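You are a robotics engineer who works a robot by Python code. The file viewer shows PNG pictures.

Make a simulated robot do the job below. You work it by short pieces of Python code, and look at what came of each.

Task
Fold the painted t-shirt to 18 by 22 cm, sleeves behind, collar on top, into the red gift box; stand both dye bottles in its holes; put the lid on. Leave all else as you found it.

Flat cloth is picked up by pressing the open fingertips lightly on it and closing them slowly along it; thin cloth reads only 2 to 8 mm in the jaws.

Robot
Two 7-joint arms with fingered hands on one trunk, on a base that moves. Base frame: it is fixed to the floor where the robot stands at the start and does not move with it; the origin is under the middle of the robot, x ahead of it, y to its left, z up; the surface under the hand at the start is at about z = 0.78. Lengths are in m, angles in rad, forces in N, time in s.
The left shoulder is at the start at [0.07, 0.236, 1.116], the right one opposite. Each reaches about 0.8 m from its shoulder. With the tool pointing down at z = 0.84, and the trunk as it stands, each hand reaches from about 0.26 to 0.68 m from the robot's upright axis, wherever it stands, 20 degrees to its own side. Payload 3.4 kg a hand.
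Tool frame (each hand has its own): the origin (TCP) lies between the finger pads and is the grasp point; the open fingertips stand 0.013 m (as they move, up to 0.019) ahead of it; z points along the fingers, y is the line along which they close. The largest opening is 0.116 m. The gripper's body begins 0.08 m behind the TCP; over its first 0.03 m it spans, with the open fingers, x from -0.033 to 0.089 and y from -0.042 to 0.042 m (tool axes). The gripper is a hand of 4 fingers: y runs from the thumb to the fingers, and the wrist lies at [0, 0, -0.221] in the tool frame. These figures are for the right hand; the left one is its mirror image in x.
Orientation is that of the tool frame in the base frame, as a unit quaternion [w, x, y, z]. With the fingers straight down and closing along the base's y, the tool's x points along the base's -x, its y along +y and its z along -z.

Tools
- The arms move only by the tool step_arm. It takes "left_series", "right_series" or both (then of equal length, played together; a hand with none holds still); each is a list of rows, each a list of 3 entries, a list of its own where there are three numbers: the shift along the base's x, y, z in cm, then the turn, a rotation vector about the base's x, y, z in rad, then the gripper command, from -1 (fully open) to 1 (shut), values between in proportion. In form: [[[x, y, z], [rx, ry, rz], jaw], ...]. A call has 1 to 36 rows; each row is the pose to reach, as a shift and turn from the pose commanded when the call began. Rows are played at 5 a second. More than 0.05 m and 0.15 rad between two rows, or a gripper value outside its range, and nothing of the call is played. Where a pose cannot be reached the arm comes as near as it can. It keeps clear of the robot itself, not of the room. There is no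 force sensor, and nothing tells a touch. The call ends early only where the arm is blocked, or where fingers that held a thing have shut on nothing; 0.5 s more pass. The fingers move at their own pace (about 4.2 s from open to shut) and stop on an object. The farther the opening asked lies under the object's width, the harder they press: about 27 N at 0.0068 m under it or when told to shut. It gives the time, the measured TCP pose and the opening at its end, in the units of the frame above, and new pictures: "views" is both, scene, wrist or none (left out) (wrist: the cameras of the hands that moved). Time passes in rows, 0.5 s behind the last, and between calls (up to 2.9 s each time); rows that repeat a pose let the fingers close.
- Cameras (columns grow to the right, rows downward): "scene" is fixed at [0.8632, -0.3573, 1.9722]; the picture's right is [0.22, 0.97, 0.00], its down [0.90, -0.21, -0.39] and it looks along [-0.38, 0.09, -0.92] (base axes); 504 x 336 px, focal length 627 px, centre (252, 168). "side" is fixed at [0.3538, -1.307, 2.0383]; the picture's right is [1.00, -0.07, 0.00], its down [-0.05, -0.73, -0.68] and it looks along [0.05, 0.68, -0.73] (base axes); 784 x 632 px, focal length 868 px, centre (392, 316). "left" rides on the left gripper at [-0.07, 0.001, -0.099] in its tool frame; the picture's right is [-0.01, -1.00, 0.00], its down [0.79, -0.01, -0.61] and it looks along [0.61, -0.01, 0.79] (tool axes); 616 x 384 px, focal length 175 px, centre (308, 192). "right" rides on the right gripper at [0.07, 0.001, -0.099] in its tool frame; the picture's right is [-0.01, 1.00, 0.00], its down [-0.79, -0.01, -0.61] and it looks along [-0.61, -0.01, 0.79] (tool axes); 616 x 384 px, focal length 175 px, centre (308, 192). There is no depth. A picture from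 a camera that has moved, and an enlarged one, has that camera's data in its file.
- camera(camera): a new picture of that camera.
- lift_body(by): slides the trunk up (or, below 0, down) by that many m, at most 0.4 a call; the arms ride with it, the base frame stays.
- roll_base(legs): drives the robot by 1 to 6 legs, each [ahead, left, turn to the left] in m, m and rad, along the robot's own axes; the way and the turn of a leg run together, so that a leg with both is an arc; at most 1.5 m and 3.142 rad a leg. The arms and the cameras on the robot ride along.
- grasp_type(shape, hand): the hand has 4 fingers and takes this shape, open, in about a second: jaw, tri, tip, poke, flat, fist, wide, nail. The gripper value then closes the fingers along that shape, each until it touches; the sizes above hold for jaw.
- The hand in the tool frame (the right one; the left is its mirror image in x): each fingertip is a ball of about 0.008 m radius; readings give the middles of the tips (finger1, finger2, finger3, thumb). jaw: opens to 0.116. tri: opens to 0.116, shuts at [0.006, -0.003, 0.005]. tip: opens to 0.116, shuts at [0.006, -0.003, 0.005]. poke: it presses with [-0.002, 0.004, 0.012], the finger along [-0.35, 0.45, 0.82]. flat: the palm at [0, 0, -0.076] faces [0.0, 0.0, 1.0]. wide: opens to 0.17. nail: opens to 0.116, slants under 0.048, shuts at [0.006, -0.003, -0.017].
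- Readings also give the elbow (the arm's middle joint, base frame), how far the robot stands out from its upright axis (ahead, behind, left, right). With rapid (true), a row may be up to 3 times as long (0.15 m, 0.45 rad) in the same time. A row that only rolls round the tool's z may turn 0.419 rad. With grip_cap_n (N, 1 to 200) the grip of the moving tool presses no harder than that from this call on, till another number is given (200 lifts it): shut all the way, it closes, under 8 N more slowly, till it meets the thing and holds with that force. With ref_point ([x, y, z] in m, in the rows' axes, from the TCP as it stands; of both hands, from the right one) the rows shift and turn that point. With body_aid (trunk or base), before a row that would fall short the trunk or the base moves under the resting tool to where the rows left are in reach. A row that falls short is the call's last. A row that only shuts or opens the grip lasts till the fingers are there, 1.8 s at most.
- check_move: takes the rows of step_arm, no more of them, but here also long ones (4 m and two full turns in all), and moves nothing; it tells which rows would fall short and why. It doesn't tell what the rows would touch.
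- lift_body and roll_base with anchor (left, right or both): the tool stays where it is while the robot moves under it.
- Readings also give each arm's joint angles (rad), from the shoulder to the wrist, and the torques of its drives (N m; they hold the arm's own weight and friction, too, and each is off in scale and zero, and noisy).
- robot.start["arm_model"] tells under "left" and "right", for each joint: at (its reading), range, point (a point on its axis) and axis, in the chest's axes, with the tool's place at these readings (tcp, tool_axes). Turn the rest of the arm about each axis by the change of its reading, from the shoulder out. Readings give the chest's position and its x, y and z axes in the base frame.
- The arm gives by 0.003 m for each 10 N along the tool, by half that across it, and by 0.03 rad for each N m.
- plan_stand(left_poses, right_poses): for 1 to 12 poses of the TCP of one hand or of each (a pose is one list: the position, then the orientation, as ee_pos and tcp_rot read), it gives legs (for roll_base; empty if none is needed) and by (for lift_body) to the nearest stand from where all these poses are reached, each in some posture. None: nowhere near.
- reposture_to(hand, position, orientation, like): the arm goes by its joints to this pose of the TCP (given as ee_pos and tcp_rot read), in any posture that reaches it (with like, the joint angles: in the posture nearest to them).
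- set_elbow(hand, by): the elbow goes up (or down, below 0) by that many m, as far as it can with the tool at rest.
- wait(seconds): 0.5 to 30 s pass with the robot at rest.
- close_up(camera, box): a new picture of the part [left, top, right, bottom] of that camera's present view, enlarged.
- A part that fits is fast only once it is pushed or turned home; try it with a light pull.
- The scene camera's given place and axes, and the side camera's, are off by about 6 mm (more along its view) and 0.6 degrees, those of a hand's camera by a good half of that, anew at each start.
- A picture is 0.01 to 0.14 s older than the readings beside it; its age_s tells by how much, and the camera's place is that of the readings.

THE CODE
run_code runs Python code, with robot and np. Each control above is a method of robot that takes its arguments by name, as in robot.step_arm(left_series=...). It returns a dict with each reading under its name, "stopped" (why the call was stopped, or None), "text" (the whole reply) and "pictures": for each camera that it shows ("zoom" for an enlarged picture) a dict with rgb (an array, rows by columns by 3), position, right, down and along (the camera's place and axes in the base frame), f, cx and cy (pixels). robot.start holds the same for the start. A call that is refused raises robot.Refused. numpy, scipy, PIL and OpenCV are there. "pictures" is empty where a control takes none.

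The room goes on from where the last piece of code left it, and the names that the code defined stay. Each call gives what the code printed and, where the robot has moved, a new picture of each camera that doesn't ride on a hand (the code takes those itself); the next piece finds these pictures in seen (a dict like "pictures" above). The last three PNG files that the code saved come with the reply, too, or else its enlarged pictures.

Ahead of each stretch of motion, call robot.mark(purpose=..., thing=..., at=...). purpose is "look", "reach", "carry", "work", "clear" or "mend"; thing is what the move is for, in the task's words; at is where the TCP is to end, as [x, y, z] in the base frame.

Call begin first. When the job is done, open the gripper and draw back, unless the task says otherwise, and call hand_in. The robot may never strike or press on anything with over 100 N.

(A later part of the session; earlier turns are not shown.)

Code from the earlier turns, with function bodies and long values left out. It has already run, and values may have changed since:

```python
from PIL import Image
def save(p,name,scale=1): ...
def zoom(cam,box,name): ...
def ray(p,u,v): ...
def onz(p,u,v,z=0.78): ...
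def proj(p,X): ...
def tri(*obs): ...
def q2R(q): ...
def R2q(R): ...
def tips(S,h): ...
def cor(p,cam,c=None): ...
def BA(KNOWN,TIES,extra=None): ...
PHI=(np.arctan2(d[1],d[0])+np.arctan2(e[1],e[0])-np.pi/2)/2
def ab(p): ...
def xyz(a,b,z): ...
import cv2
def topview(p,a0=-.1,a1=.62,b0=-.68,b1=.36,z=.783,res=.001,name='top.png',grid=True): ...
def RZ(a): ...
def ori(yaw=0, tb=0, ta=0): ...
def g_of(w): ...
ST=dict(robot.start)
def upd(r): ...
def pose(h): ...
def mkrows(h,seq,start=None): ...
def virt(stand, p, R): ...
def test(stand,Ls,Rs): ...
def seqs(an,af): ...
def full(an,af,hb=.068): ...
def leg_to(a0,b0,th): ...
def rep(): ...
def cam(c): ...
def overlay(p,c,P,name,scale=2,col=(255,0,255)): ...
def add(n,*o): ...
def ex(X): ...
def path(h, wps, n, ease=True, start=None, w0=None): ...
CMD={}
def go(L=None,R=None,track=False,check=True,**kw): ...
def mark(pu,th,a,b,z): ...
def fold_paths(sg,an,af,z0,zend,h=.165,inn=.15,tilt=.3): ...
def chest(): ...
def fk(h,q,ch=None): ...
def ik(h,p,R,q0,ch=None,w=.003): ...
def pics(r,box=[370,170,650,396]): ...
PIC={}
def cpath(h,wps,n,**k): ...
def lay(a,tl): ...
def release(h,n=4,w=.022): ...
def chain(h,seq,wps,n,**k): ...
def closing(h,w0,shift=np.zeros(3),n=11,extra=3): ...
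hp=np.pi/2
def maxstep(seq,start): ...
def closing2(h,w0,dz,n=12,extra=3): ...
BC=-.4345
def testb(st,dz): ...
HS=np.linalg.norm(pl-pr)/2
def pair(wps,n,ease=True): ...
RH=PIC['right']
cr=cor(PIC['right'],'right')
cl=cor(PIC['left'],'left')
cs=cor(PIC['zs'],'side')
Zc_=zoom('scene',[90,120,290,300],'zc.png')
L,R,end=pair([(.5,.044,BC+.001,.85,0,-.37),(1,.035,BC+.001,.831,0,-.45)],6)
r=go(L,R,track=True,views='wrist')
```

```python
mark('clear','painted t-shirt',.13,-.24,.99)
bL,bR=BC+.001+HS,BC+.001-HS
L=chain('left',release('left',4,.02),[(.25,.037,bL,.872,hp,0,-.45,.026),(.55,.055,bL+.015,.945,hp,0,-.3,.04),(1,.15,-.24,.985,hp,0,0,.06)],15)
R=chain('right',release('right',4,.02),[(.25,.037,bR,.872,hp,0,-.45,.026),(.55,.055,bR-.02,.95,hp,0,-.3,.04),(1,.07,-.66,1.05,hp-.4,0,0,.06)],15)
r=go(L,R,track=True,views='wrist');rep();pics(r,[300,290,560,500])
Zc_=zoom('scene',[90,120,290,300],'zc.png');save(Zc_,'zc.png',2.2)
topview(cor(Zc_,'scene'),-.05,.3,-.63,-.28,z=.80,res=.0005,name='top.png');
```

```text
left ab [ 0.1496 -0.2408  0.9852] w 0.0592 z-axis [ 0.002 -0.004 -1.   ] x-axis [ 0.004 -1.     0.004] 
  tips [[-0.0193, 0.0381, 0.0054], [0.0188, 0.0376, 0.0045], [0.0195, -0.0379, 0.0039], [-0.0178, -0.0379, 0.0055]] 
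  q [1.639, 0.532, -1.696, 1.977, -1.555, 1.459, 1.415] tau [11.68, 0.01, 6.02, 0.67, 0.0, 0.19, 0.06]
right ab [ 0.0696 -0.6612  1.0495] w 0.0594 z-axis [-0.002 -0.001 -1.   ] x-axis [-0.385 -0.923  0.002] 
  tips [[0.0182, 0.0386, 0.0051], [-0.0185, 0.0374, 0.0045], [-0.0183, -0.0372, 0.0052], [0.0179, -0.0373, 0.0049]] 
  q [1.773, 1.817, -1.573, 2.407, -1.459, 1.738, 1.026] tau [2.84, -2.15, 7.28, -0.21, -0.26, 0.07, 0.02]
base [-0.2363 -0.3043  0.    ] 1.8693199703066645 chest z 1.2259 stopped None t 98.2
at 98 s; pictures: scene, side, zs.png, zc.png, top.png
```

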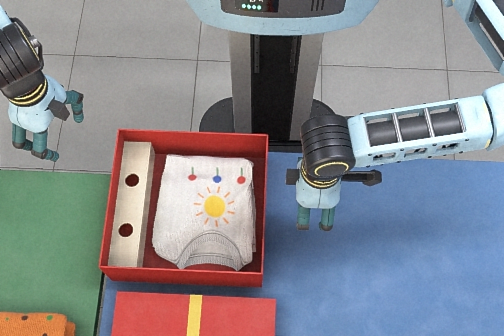

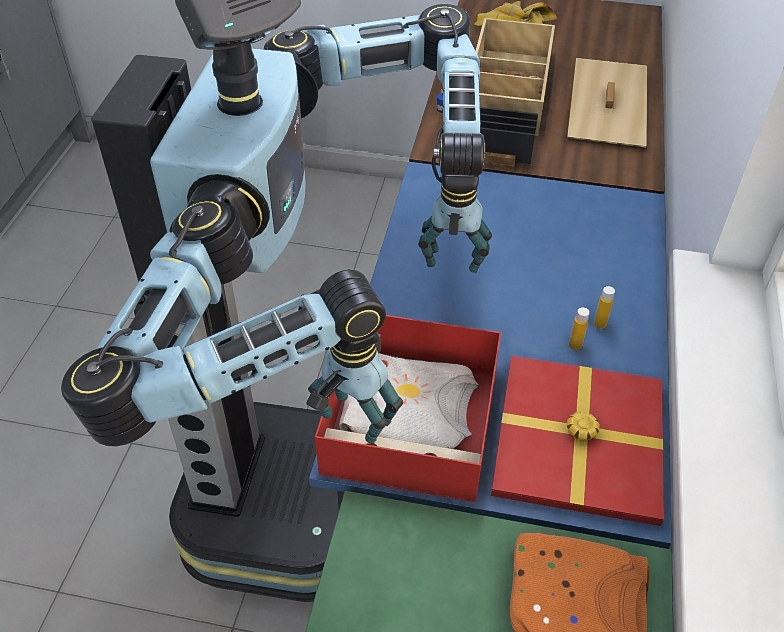

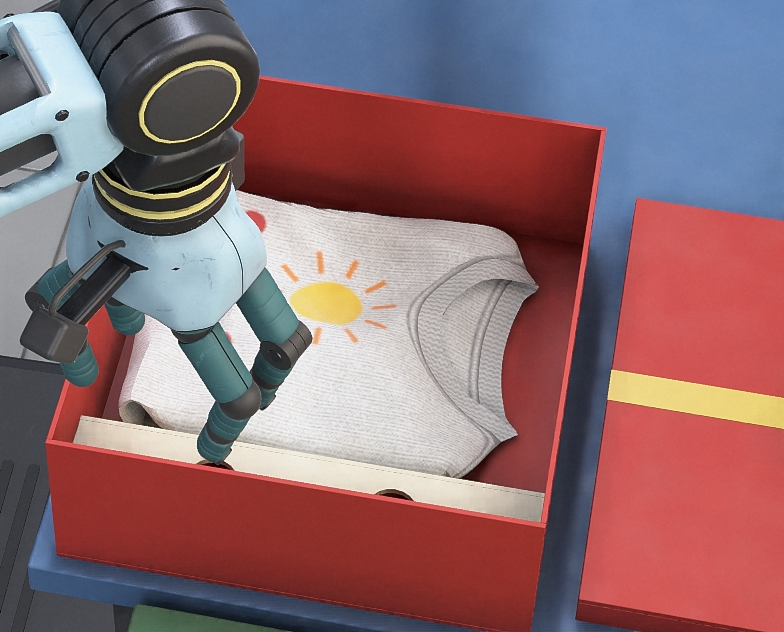

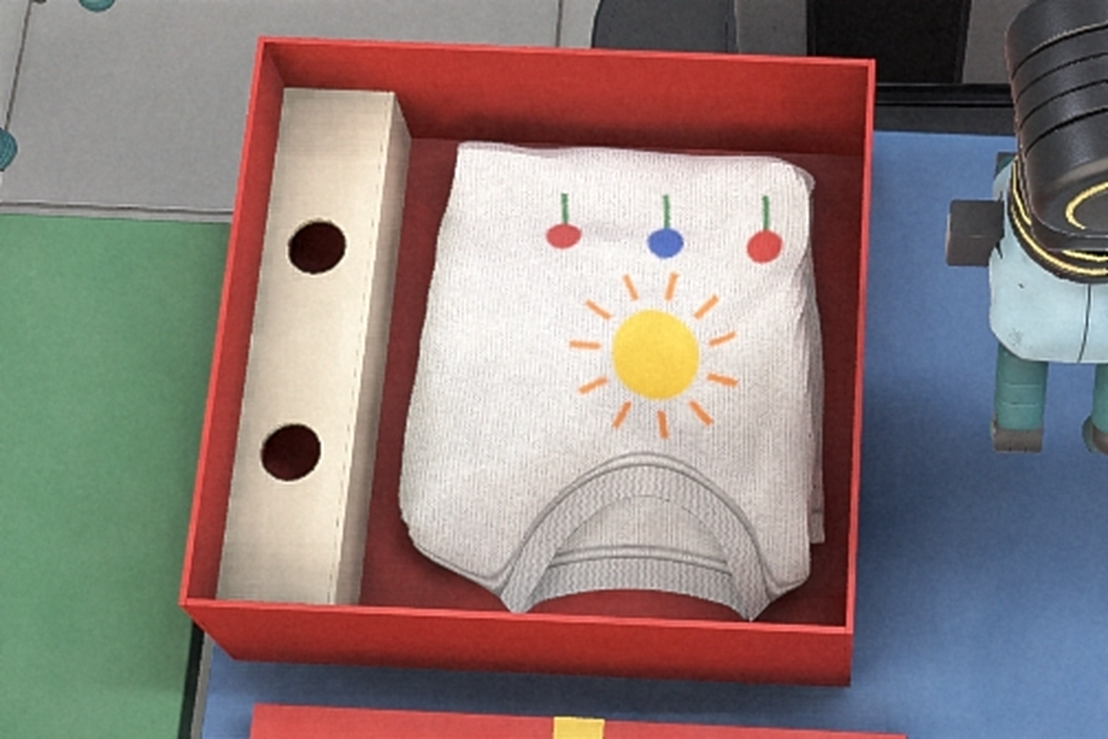

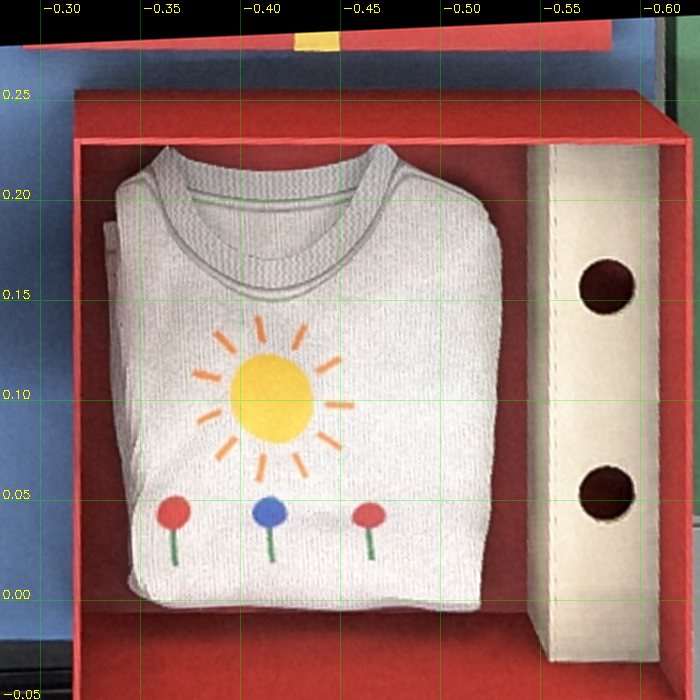

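```python
Zq=zoom('scene',[140,145,270,280],'zq.png');save(Zq,'zq.png',2.6)
def outline(Z,z=.80):
    im=topview(cor(Z,'scene'),-.02,.245,-.545,-.322,z=z,res=.0005,name=None,grid=False).astype(float)
    m=((im[...,1]>0.62*im[...,0])&(im[...,1]>70)).astype(np.uint8)
    m=cv2.morphologyEx(m,cv2.MORPH_OPEN,np.ones((3,3)))
    n,lab,st,_=cv2.connectedComponentsWithStats(m);k=1+np.argmax(st[1:,4]);m=(lab==k).astype(np.uint8)
    c=max(cv2.findContours(m,cv2.RETR_EXTERNAL,cv2.CHAIN_APPROX_NONE)[0],key=len);rc=cv2.minAreaRect(c)
    print('rect cm',np.array(rc[1])*.05,'angle',rc[2],'fill',cv2.contourArea(c)/rc[1][0]/rc[1][1])
    for a in np.arange(.02,.21,.02):
        x=np.nonzero(m[int((.245-a)/.0005)])[0];print('a %.2f  %.4f %.4f  w %.4f'%(a,-.322-x.min()*.0005,-.322-x.max()*.0005,(x.max()-x.min())*.0005))
    return m
m=outline(Zq)
zl=zoom('left',[150,170,470,370],'zl.png');save(zl,'zl.png',2)
save(PIC['right'],'r.png',2)
```

```text
rect cm [23.392  19.8636] angle 89.46454620361328 fill 0.8873336633437703
a 0.02  -0.3440 -0.5210  w 0.1770
a 0.04  -0.3440 -0.5245  w 0.1805
a 0.06  -0.3425 -0.5250  w 0.1825
a 0.08  -0.3385 -0.5270  w 0.1885
a 0.10  -0.3365 -0.5285  w 0.1920
a 0.12  -0.3355 -0.5290  w 0.1935
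a 0.14  -0.3350 -0.5305  w 0.1955
a 0.16  -0.3355 -0.5305  w 0.1950
a 0.18  -0.3335 -0.5295  w 0.1960
a 0.20  -0.3380 -0.5195  w 0.1815
at 98 s; pictures: zq.png, zl.png, r.png
```

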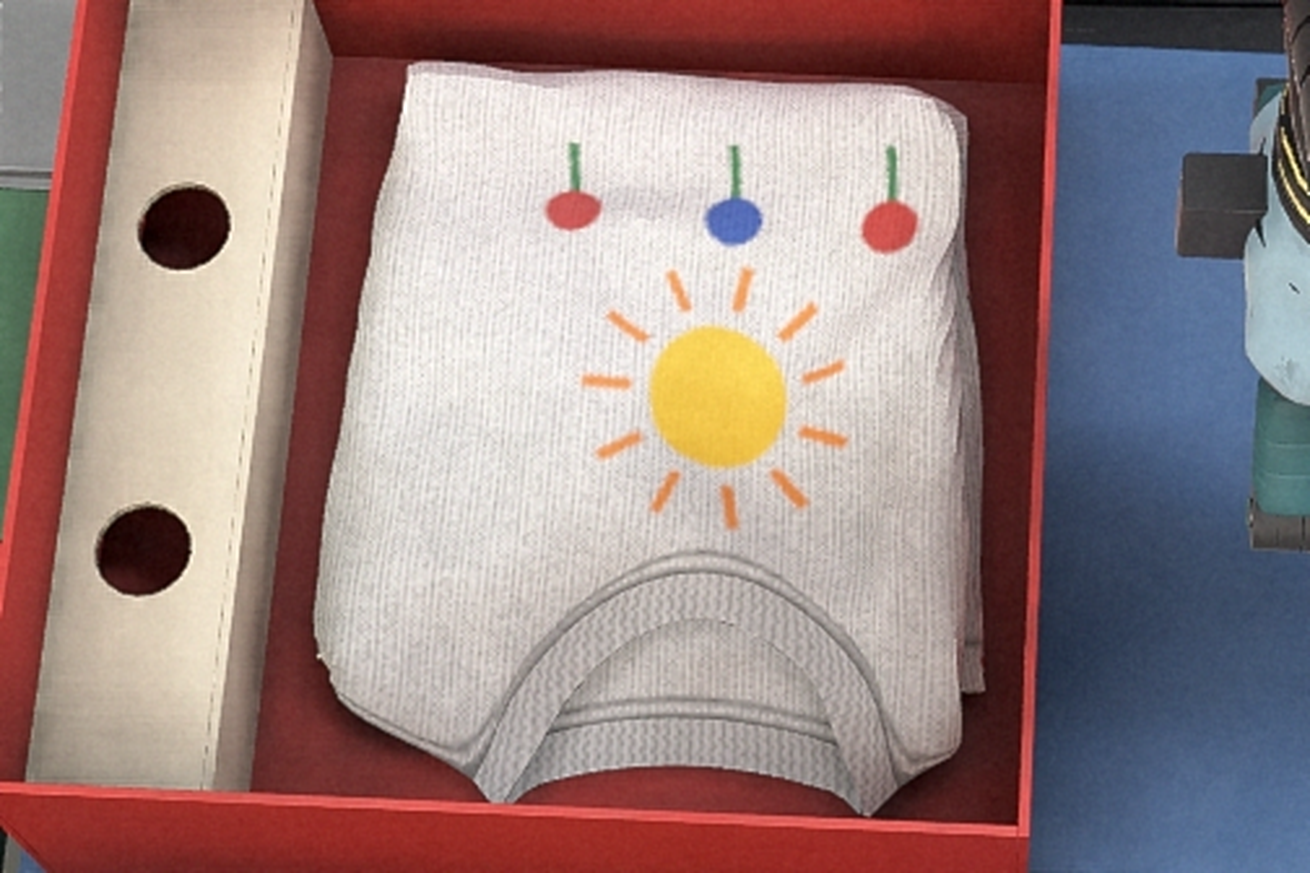

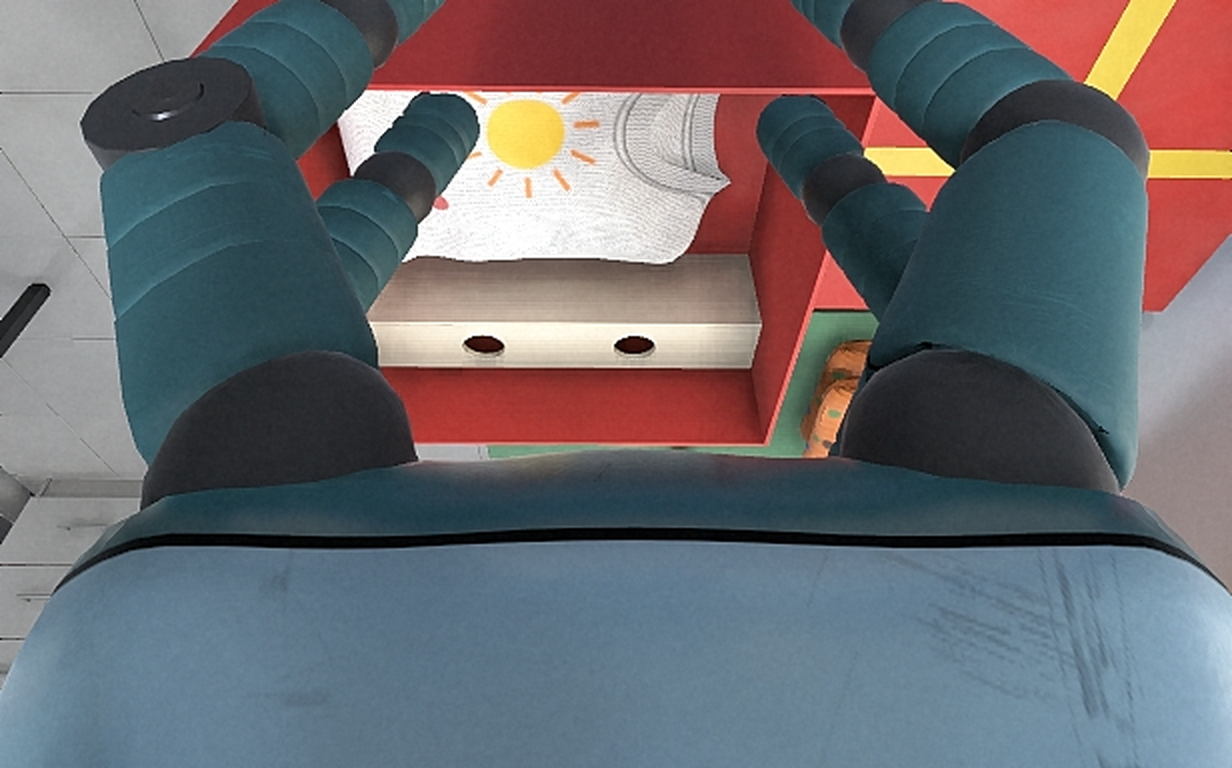

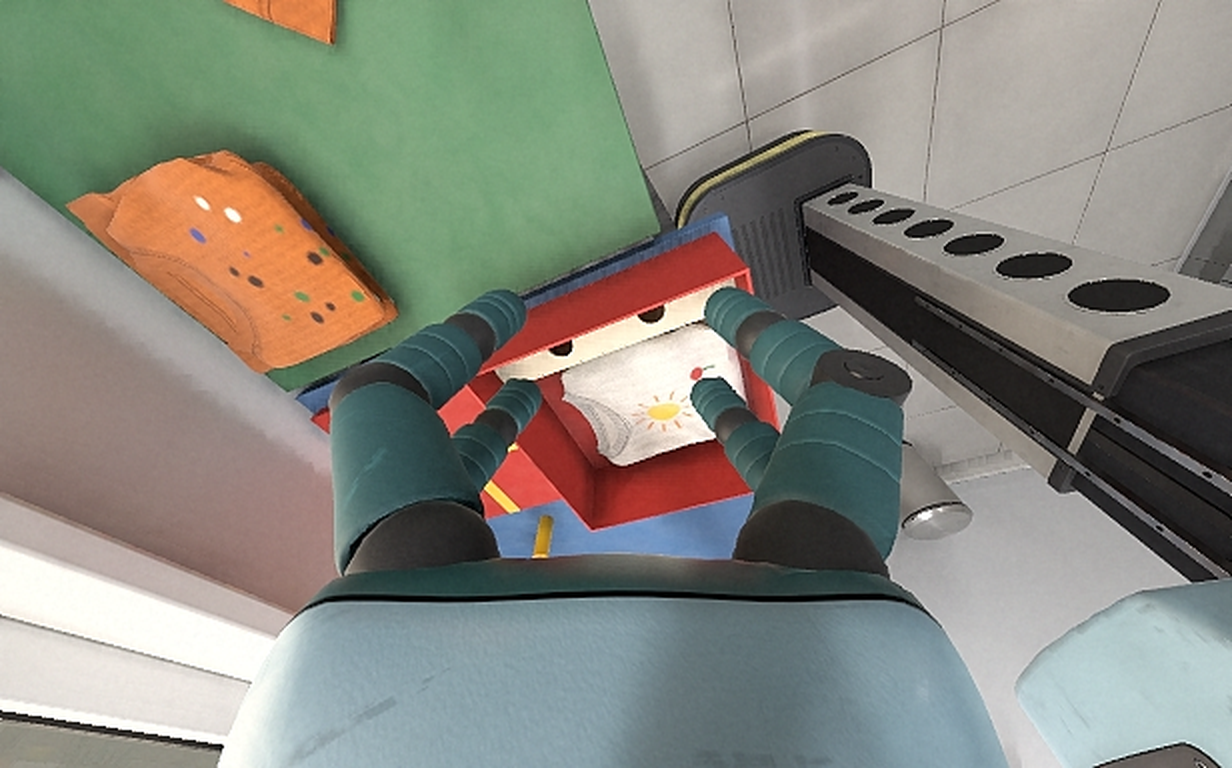

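```python
mark('reach','painted t-shirt',.145,-.445,.80)
r=upd(robot.grasp_type(shape='wide',hand='right'));rep()
save(cam('right'),'r.png',2);z=zoom('side',[290,320,450,470],'z.png')
```

```text
left ab [ 0.1492 -0.2409  0.9852] w 0.0592 z-axis [ 0.002 -0.001 -1.   ] x-axis [ 0.004 -1.     0.001] 
  tips [[-0.0193, 0.0381, 0.0054], [0.0188, 0.0376, 0.0045], [0.0195, -0.0379, 0.0039], [-0.0178, -0.0379, 0.0055]] 
  q [1.639, 0.531, -1.696, 1.979, -1.555, 1.459, 1.417] tau [11.02, 0.62, 6.19, 0.37, 0.04, 0.14, 0.0]
right ab [ 0.0694 -0.6609  1.0498] w 0.169 z-axis [-0.002 -0.004 -1.   ] x-axis [-0.385 -0.923  0.004] 
  tips [[0.0194, 0.0919, -0.0119], [-0.0192, 0.0929, -0.0113], [-0.0186, -0.0927, -0.0117], [0.0176, -0.0937, -0.0129]] 
  q [1.773, 1.815, -1.571, 2.407, -1.459, 1.74, 1.026] tau [3.43, -1.54, 7.17, -0.38, -0.14, -0.04, -0.04]
base [-0.2363 -0.3043  0.    ] 1.8693199703066645 chest z 1.2259 stopped None t 99.1
at 99 s; pictures: scene, side, r.png, z.png
```

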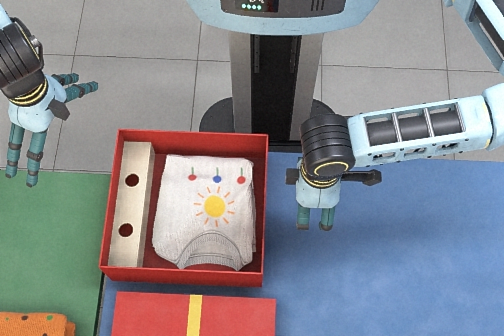

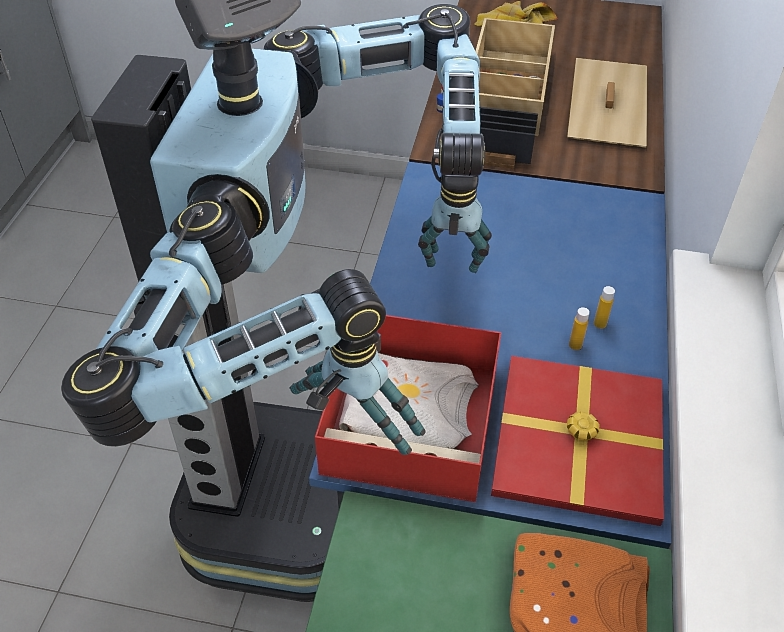

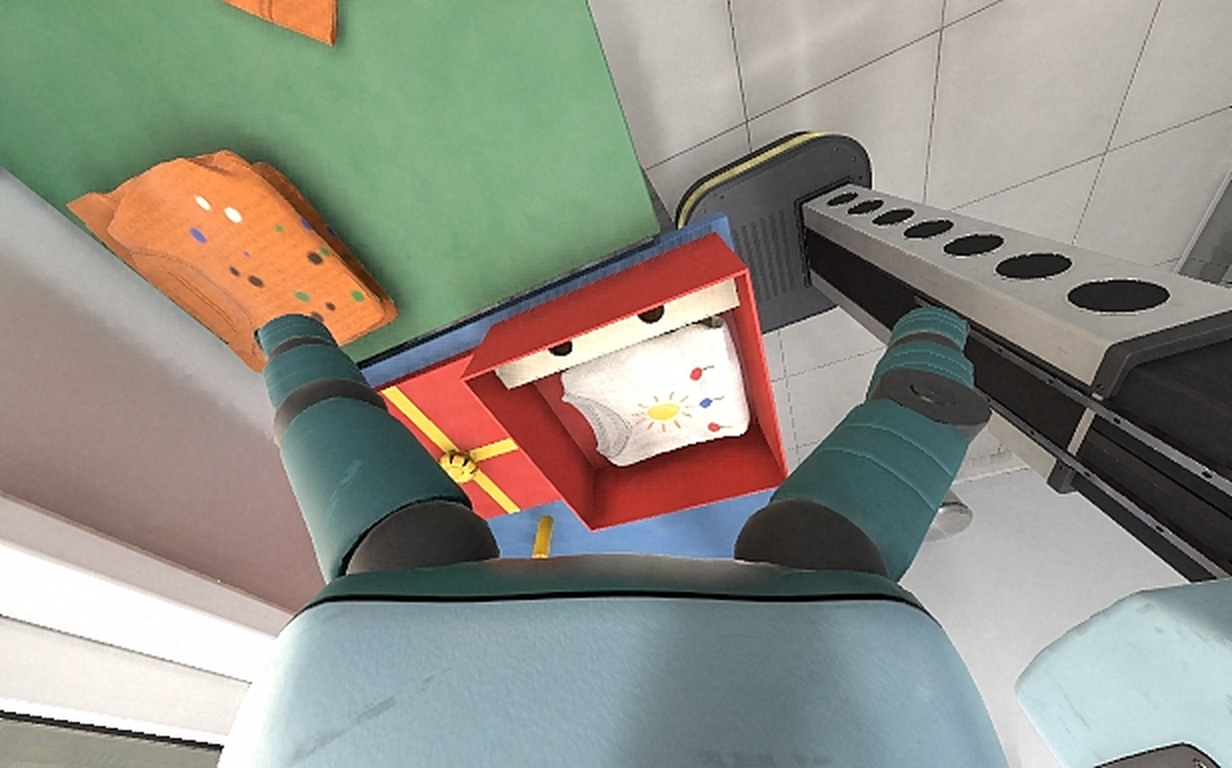

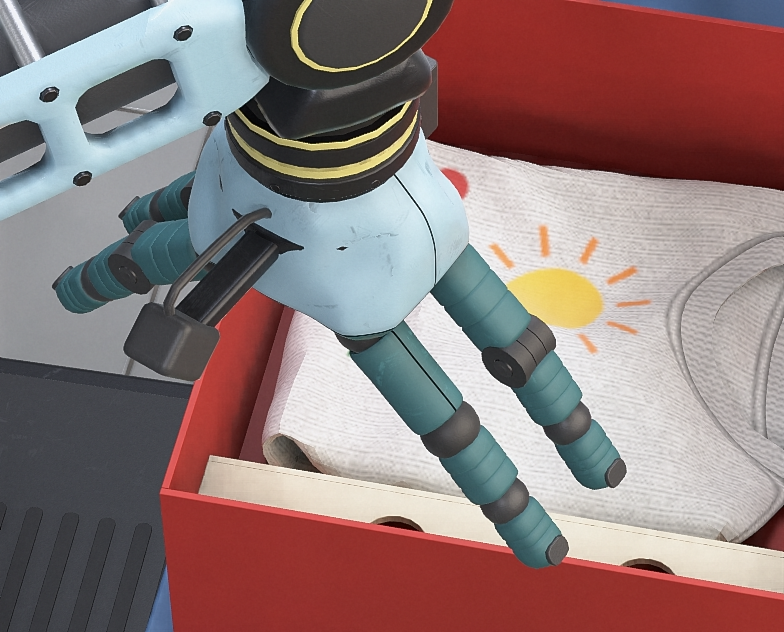

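```python
def holepts(p,seed,thr=None):
    im=np.asarray(p['rgb']).astype(float);g=cv2.resize(im[...,1],None,fx=4,fy=4,interpolation=cv2.INTER_CUBIC)
    u,v=int(seed[0]*4),int(seed[1]*4);thr=thr or 80
    n,lab=cv2.connectedComponents((g<thr).astype(np.uint8));m=(lab==lab[v,u]).astype(np.uint8)
    c=max(cv2.findContours(m,cv2.RETR_EXTERNAL,cv2.CHAIN_APPROX_NONE)[0],key=len)[:,0].astype(float)
    c=c[(c[:,1]>2)];return (c+.5)/4
def circ(P):
    M=np.c_[2*P,np.ones(len(P))];s=np.linalg.lstsq(M,(P**2).sum(1),rcond=None)[0];return s[:2],np.sqrt(s[2]+s[:2]@s[:2])
cRH=cor(RH,'right');cq=cor(Zc_,'scene')
for z_ in(.834,.836,.838,.84):
    out=[]
    for p,seed in((cRH,(280,40)),(cRH,(57,37)),(cq,(316/2.2,246/2.2)),(cq,(290/2.2,452/2.2))):
        c,r_=circ(np.array([ab(onz(p,u,v,z_))[:2] for u,v in holepts(p,seed)]));out.append(np.r_[c,r_])
    print(z_,*out,'edge',ab(onz(cRH,400/2,205/2,z_))[:2],ab(onz(cRH,787/2,184/2,z_))[:2],ab(onz(cq,365/2.2,350/2.2,z_))[:2])
print('floor',[ab(onz(cRH,697/2,330/2,z_))[0].round(4) for z_ in(.781,.783,.785)],'wall',ab(onz(cRH,900/2,225/2,.889)))
```

```text
0.834 [ 0.0672 -0.5741  0.014 ] [ 0.1692 -0.5736  0.0138] [ 0.0665 -0.5755  0.0129] [ 0.1666 -0.5755  0.0131] edge [ 0.1201 -0.5453] [-0.017  -0.5457] [ 0.1161 -0.5474]
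0.836 [ 0.0675 -0.574   0.0137] [ 0.1679 -0.5735  0.0135] [ 0.0672 -0.575   0.0129] [ 0.1672 -0.5751  0.013 ] edge [ 0.1195 -0.5457] [-0.0154 -0.546 ] [ 0.1168 -0.547 ]
0.838 [ 0.0678 -0.5739  0.0135] [ 0.1667 -0.5734  0.0133] [ 0.068  -0.5746  0.0129] [ 0.1678 -0.5746  0.013 ] edge [ 0.119 -0.546] [-0.0139 -0.5463] [ 0.1174 -0.5466]
0.84 [ 0.0681 -0.5738  0.0133] [ 0.1654 -0.5733  0.0131] [ 0.0687 -0.5741  0.0129] [ 0.1684 -0.5742  0.013 ] edge [ 0.1185 -0.5464] [-0.0123 -0.5466] [ 0.1181 -0.5462]
floor [np.float64(-0.0182), np.float64(-0.0171), np.float64(-0.016)] wall [-0.0123 -0.5436  0.889 ]
at 99 s; pictures: none, as the robot has not moved
```

```python
TB=.42;tipo=np.array([0,-.0932,-.0123])
off=RZ(-PHI)@ori(0,TB)@tipo;print(off)
def T(a,b,z): return (a-off[0],b-off[1],z-off[2])
def fit(h,wps,n0,start=None,**k):
    st=start if start is not None else pose(h)
    for n in range(n0,37):
        s=path(h,wps,n,start=st,**k);d,a=maxstep(s,st)
        if d<.045 and a<.146: return s
def setg(s,g): return [(p,R,g) for p,R,_ in s]
AQ=.143
R=setg(fit('right',[(.6,*T(AQ-.01,-.54,.94),.08,.38,0,.1),(.8,*T(AQ,-.533,.86),0,TB,0,.1),(1,*T(AQ,-.5345,.812),0,TB,0,.1)],16),-1)
print(len(R),min(ab(p+Rm@t)[2] for p,Rm,_ in R[:int(len(R)*.6)] for t in np.array(ST['right_fingertips'])))
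for p,Rm,_ in R[::2]: print(ab(p+Rm@tipo),ab(p+Rm@(tipo*[1,-1,1])))
r=go(None,R,views='wrist');rep();pics(r,[300,290,560,500])
```

```text
[ 0.     -0.0901 -0.0268]
17 0.941007918191538
[ 0.1568 -0.6853  1.0592] [-0.0075 -0.5973  1.0643]
[ 0.1564 -0.6537  1.0472] [ 0.0192 -0.529   1.0667]
[ 0.151  -0.614   1.0255] [ 0.0537 -0.4593  1.0625]
[ 0.1439 -0.5744  0.9951] [ 0.0887 -0.4045  1.0484]
[ 0.1402 -0.5465  0.9595] [ 0.1167 -0.3735  1.0248]
[ 0.1418 -0.5364  0.9125] [ 0.1353 -0.3649  0.9854]
[ 0.143  -0.533   0.8563] [ 0.143  -0.3628  0.9323]
[ 0.143  -0.5334  0.8273] [ 0.143  -0.3632  0.9033]
[ 0.143  -0.5345  0.812 ] [ 0.143  -0.3643  0.888 ]
left ab [ 0.1492 -0.2406  0.9852] w 0.0592 z-axis [ 0.002 -0.004 -1.   ] x-axis [ 0.004 -1.     0.004] 
  tips [[-0.0193, 0.0381, 0.0054], [0.0188, 0.0376, 0.0045], [0.0195, -0.0379, 0.0039], [-0.0178, -0.0379, 0.0055]] 
  q [1.648, 0.531, -1.705, 1.981, -1.552, 1.452, 1.419] tau [11.12, 0.56, 6.24, 0.44, 0.04, 0.14, 0.01]
right ab [ 0.1426 -0.4442  0.8393] w 0.1686 z-axis [ 0.     0.403 -0.915] x-axis [-1.     0.002  0.001] 
  tips [[0.0194, 0.0919, -0.0119], [-0.0181, 0.0926, -0.013], [-0.0184, -0.0942, -0.0131], [0.0179, -0.0958, -0.0141]] 
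  q [1.346, 1.072, -1.934, 2.039, -1.691, 0.775, 2.524] tau [6.87, 1.16, 7.34, 1.05, 0.0, -0.43, -0.01]
base [-0.2363 -0.3043  0.    ] 1.8693199703066645 chest z 1.2261 stopped None t 102.9
at 103 s; pictures: scene, side, l.png, r.png, zs.png
```

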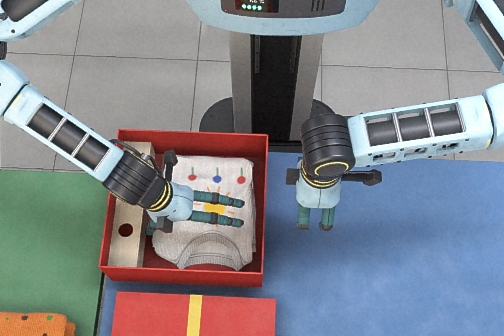

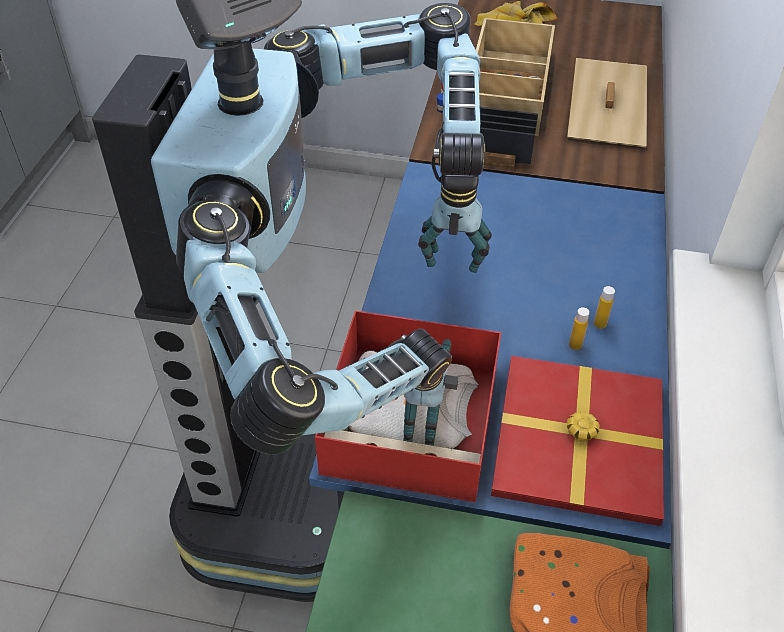

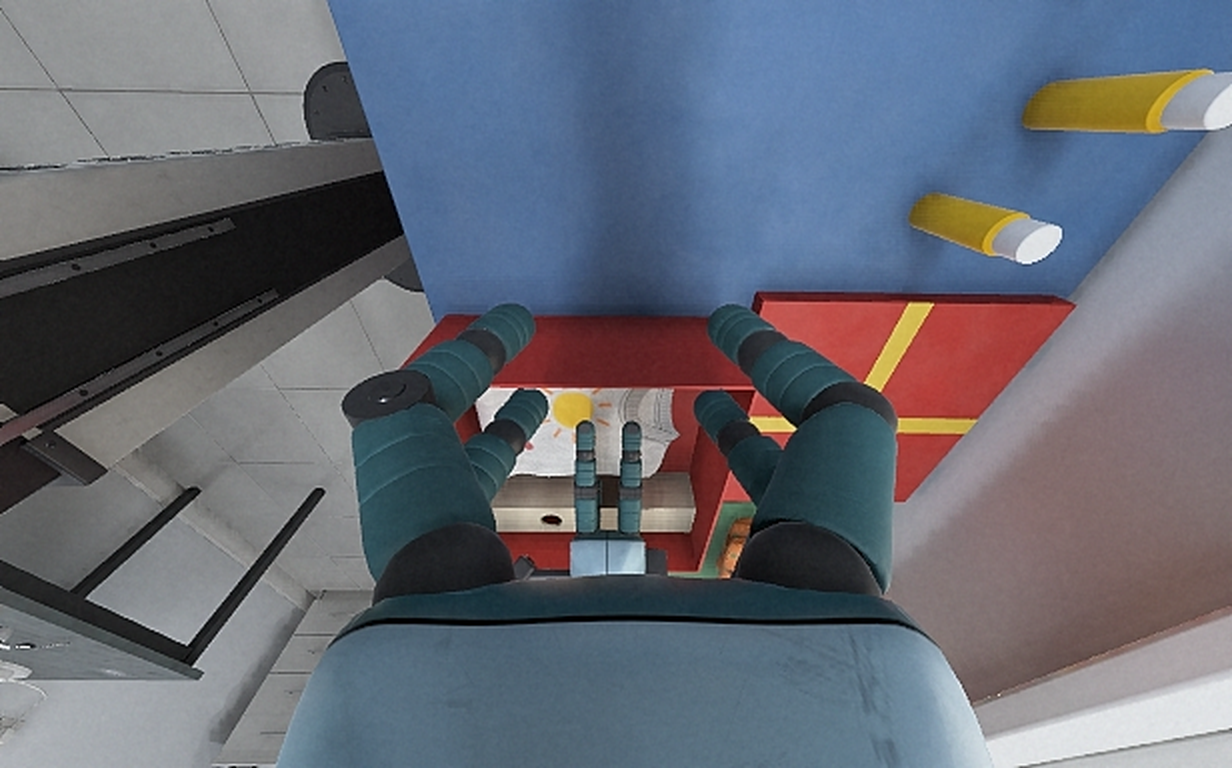

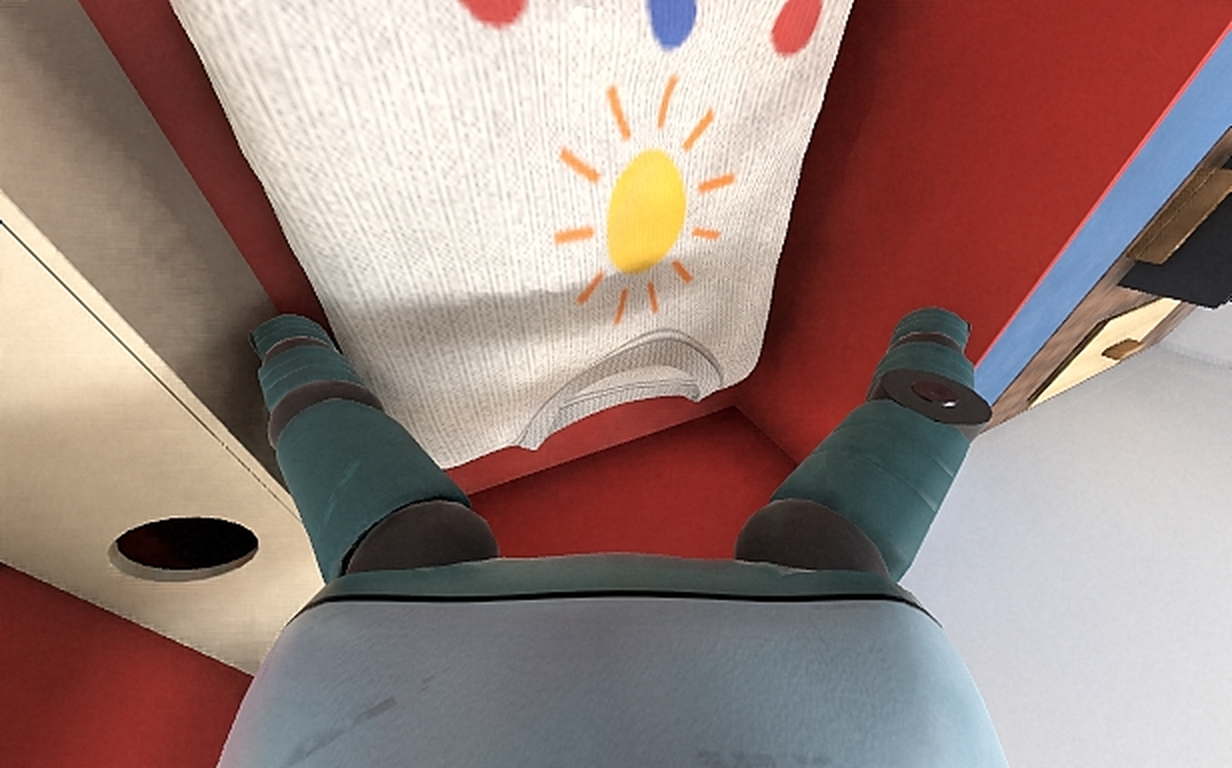

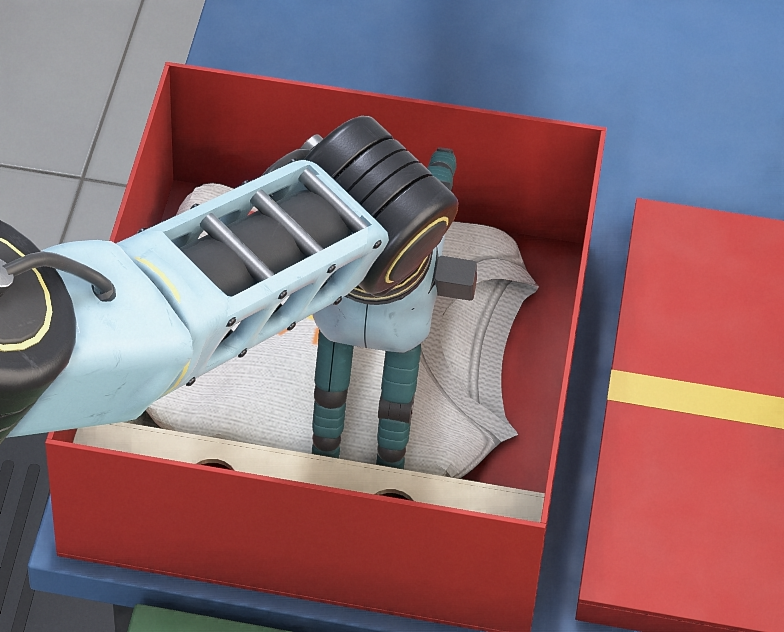

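```python
mark('work','painted t-shirt',*T(AQ,-.516,.7935))
R=setg(path('right',[(.35,*T(AQ,-.5342,.7935),0,TB,0,.1),(1,*T(AQ,-.515,.7935),0,TB,0,.1)],9,start=CMD['right']),-1)
r=go(None,R,track=True,views='wrist');rep();save(r['pictures']['right'],'r1.png',2)
mark('clear','painted t-shirt',.08,-.64,1.05)
R=setg(fit('right',[(.12,*T(AQ,-.527,.797),0,TB,0,.1),(.32,*T(AQ,-.529,.86),0,TB,0,.1),(.6,*T(AQ-.005,-.55,.96),0,.3,0,.1),(1,.07,-.66,1.05,0,0,0,.1)],14,start=CMD['right']),-1)
r=go(None,R,track=True);rep()
Zq=zoom('scene',[140,145,270,280],'zq.png');save(Zq,'zq.png',2.6);m=outline(Zq)
z=zoom('side',[300,290,560,500],'zs.png')
```

```text
left ab [ 0.1492 -0.2406  0.9852] w 0.0592 z-axis [ 0.002 -0.004 -1.   ] x-axis [ 0.004 -1.     0.004] 
  tips [[-0.0193, 0.0381, 0.0054], [0.0188, 0.0376, 0.0045], [0.0195, -0.0379, 0.0039], [-0.0178, -0.0379, 0.0055]] 
  q [1.648, 0.531, -1.705, 1.981, -1.552, 1.452, 1.419] tau [11.02, 0.77, 6.21, 0.39, 0.06, 0.13, 0.01]
right ab [ 0.1431 -0.4248  0.8203] w 0.1688 z-axis [ 0.002  0.401 -0.916] x-axis [-1.     0.002 -0.002] 
  tips [[0.0194, 0.0919, -0.0119], [-0.0181, 0.0926, -0.013], [-0.0184, -0.0942, -0.0131], [0.0179, -0.0958, -0.0141]] 
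  q [1.297, 0.984, -1.934, 1.988, -1.752, 0.742, 2.592] tau [7.53, 0.82, 7.67, 1.51, 0.22, -0.36, -0.01]
base [-0.2363 -0.3043  0.    ] 1.8693199703066645 chest z 1.2261 stopped None t 105.2
left ab [ 0.1494 -0.2407  0.985 ] w 0.0592 z-axis [ 0.002 -0.004 -1.   ] x-axis [ 0.004 -1.     0.004] 
  tips [[-0.0193, 0.0381, 0.0054], [0.0188, 0.0376, 0.0045], [0.0195, -0.0379, 0.0039], [-0.0178, -0.0379, 0.0055]] 
  q [1.648, 0.531, -1.707, 1.977, -1.552, 1.452, 1.415] tau [11.07, 0.0, 6.26, 0.48, 0.05, 0.16, 0.06]
right ab [ 0.0699 -0.6591  1.0499] w 0.1688 z-axis [ 0.006 -0.001 -1.   ] x-axis [-1.     0.006 -0.006] 
  tips [[0.0183, 0.0927, -0.0123], [-0.0181, 0.0926, -0.013], [-0.0184, -0.0942, -0.0131], [0.0179, -0.0958, -0.0141]] 
  q [1.883, 1.819, -1.669, 2.414, -1.473, 1.756, 2.215] tau [3.59, -3.04, 6.87, -0.6, -0.2, 0.08, -0.01]
base [-0.2363 -0.3043  0.    ] 1.8693199703066645 chest z 1.2262 stopped None t 108.9
rect cm [23.2406 19.2962] angle 89.45172882080078 fill 0.89962637090186
a 0.02  -0.3440 -0.5210  w 0.1770
a 0.04  -0.3440 -0.5230  w 0.1790
a 0.06  -0.3420 -0.5240  w 0.1820
a 0.08  -0.3385 -0.5250  w 0.1865
a 0.10  -0.3365 -0.5245  w 0.1880
a 0.12  -0.3350 -0.5220  w 0.1870
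a 0.14  -0.3350 -0.5225  w 0.1875
a 0.16  -0.3340 -0.5225  w 0.1885
a 0.18  -0.3330 -0.5225  w 0.1895
a 0.20  -0.3375 -0.5160  w 0.1785
at 109 s; pictures: scene, side, r1.png, zq.png, zs.png
```

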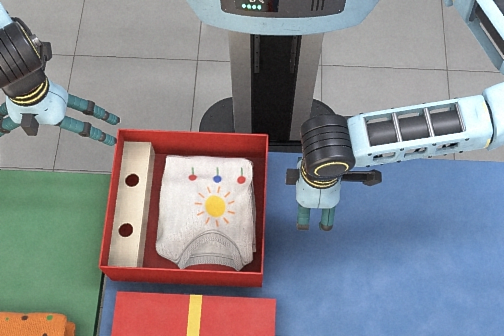

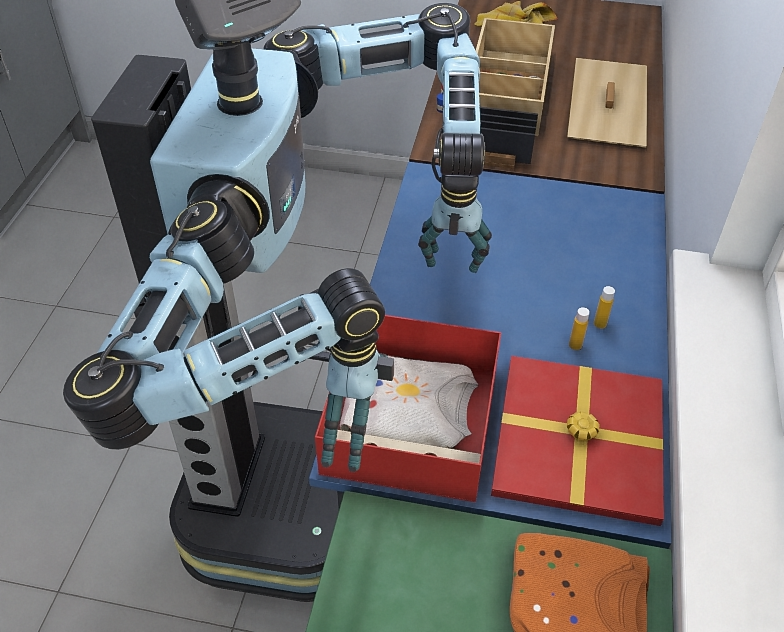

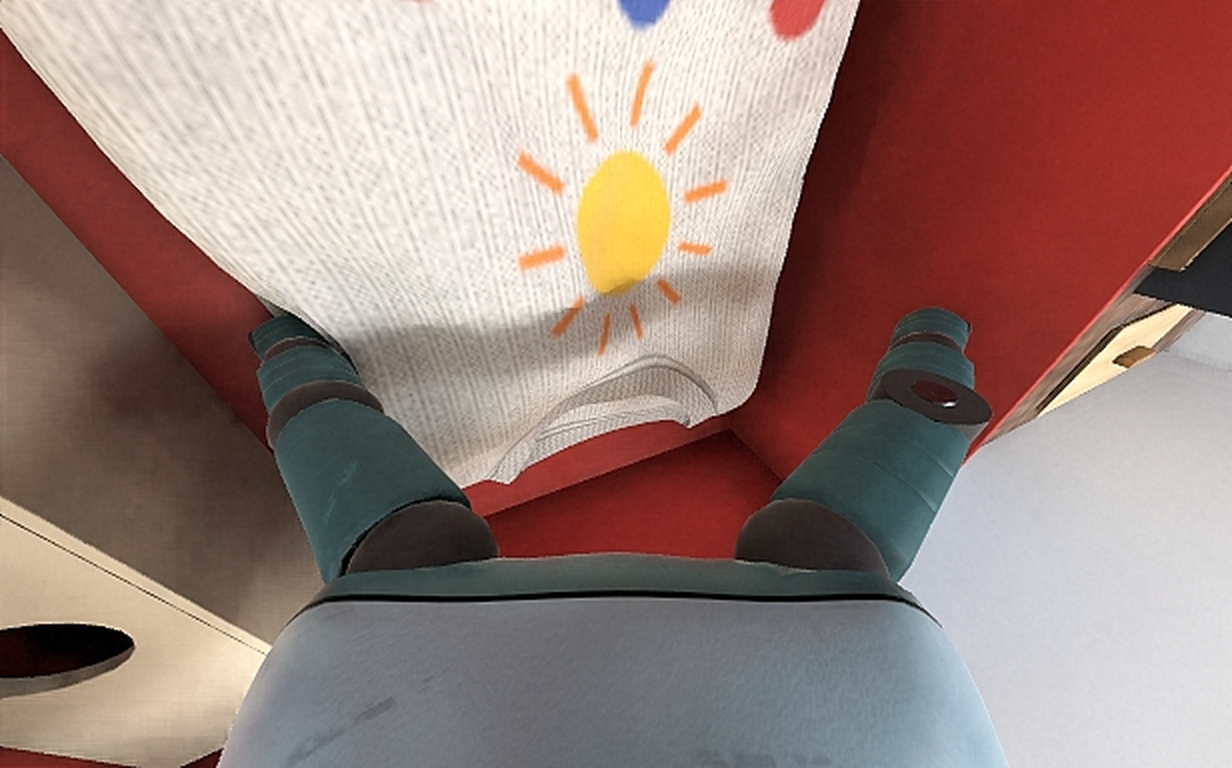

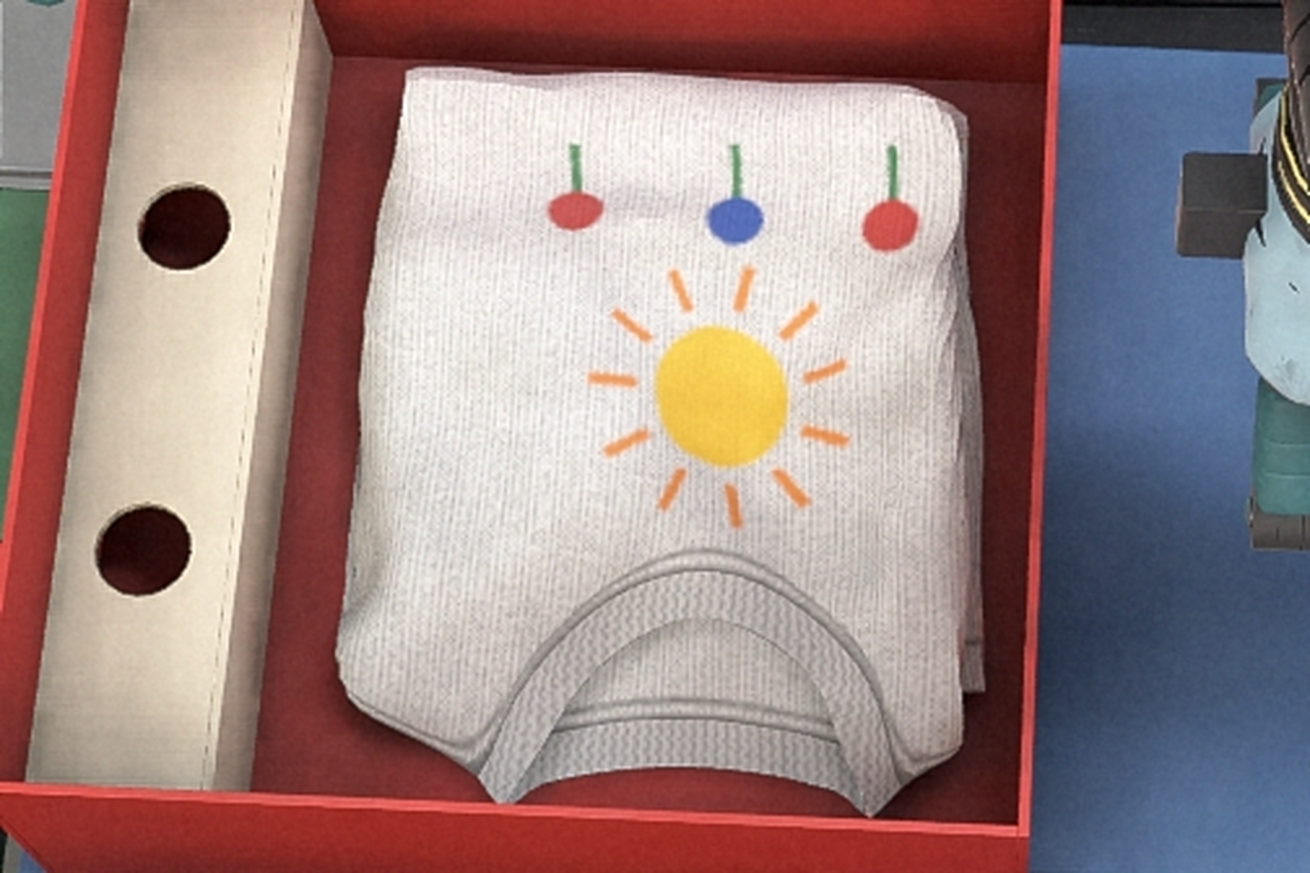

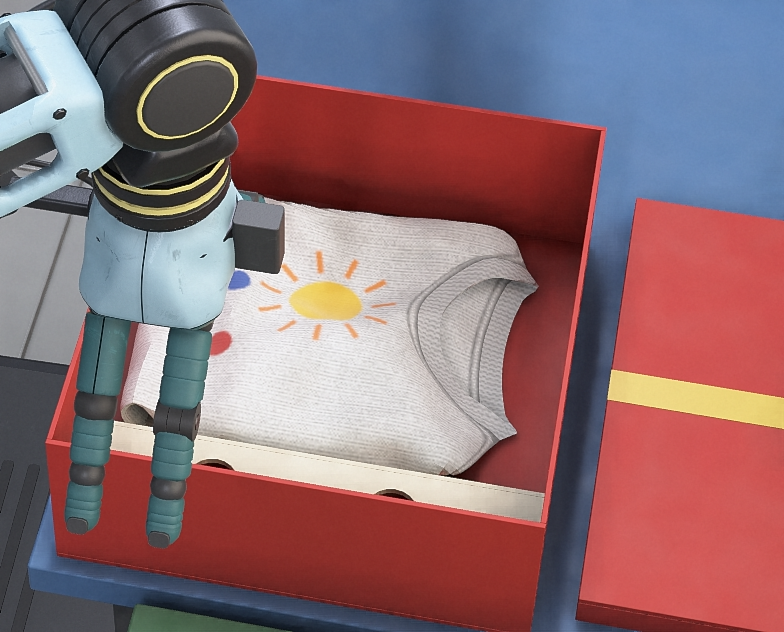

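```python
mark('reach','dye bottle',.394,-.222,.865)
r=upd(robot.grasp_type(shape='tri',hand='left'));rep()
Zb=zoom('side',[545,275,645,360],'zb.png');cb=cor(Zb,'side')
def bottle_pts(a,b,rb=.0125,rc=.0108,h1=.075,h2=.0935,z0=.78):
    t=np.linspace(0,2*np.pi,24,endpoint=False)
    return [xyz(a+r*np.cos(x),b+r*np.sin(x),z0+z) for r,z in((rb,0),(rb,h1-.002),(rc,h2)) for x in t]
def dots(p,c,P,name,scale=1.5):
    im=np.array(Image.fromarray(np.asarray(p['rgb']).astype(np.uint8)).resize((int(p['rgb'].shape[1]*scale),int(p['rgb'].shape[0]*scale)),Image.LANCZOS))
    for u,v in proj(cor(p,c),np.array(P))*scale:
        if abs(u)<5000 and abs(v)<5000: cv2.circle(im,(int(round(u-.5)),int(round(v-.5))),1,(255,0,255),-1)
    Image.fromarray(im).save(name)
BP=bottle_pts(.3943,-.222)+bottle_pts(.4391,-.1559)
dots(Zb,'side',BP,'zb.png')
zl=zoom('left',[440,20,616,140],'zl.png');dots(zl,'left',BP,'zl.png',2)
save(cam('left'),'l.png',2)
```

```text
left ab [ 0.1492 -0.2409  0.9852] w 0.1157 z-axis [ 0.002 -0.001 -1.   ] x-axis [ 0.004 -1.     0.001] 
  tips [[-0.0187, 0.0648, 0.0049], [0.0196, 0.065, 0.0047], [0.0187, -0.0642, 0.0048], [-0.0175, -0.0664, 0.0053]] 
  q [1.648, 0.531, -1.707, 1.977, -1.552, 1.452, 1.417] tau [11.2, 0.56, 6.17, 0.4, 0.04, 0.13, 0.03]
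right ab [ 0.0697 -0.6599  1.0503] w 0.1688 z-axis [ 0.004 -0.001 -1.   ] x-axis [-1.     0.006 -0.004] 
  tips [[0.0183, 0.0927, -0.0123], [-0.0181, 0.0926, -0.013], [-0.0184, -0.0942, -0.0131], [0.0179, -0.0958, -0.0141]] 
  q [1.883, 1.819, -1.669, 2.412, -1.473, 1.759, 2.213] tau [3.1, -2.28, 7.12, -0.44, -0.11, -0.03, -0.04]
base [-0.2363 -0.3043  0.    ] 1.8693199703066645 chest z 1.2262 stopped None t 109.8
at 110 s; pictures: scene, side, zb.png, zl.png, l.png
```

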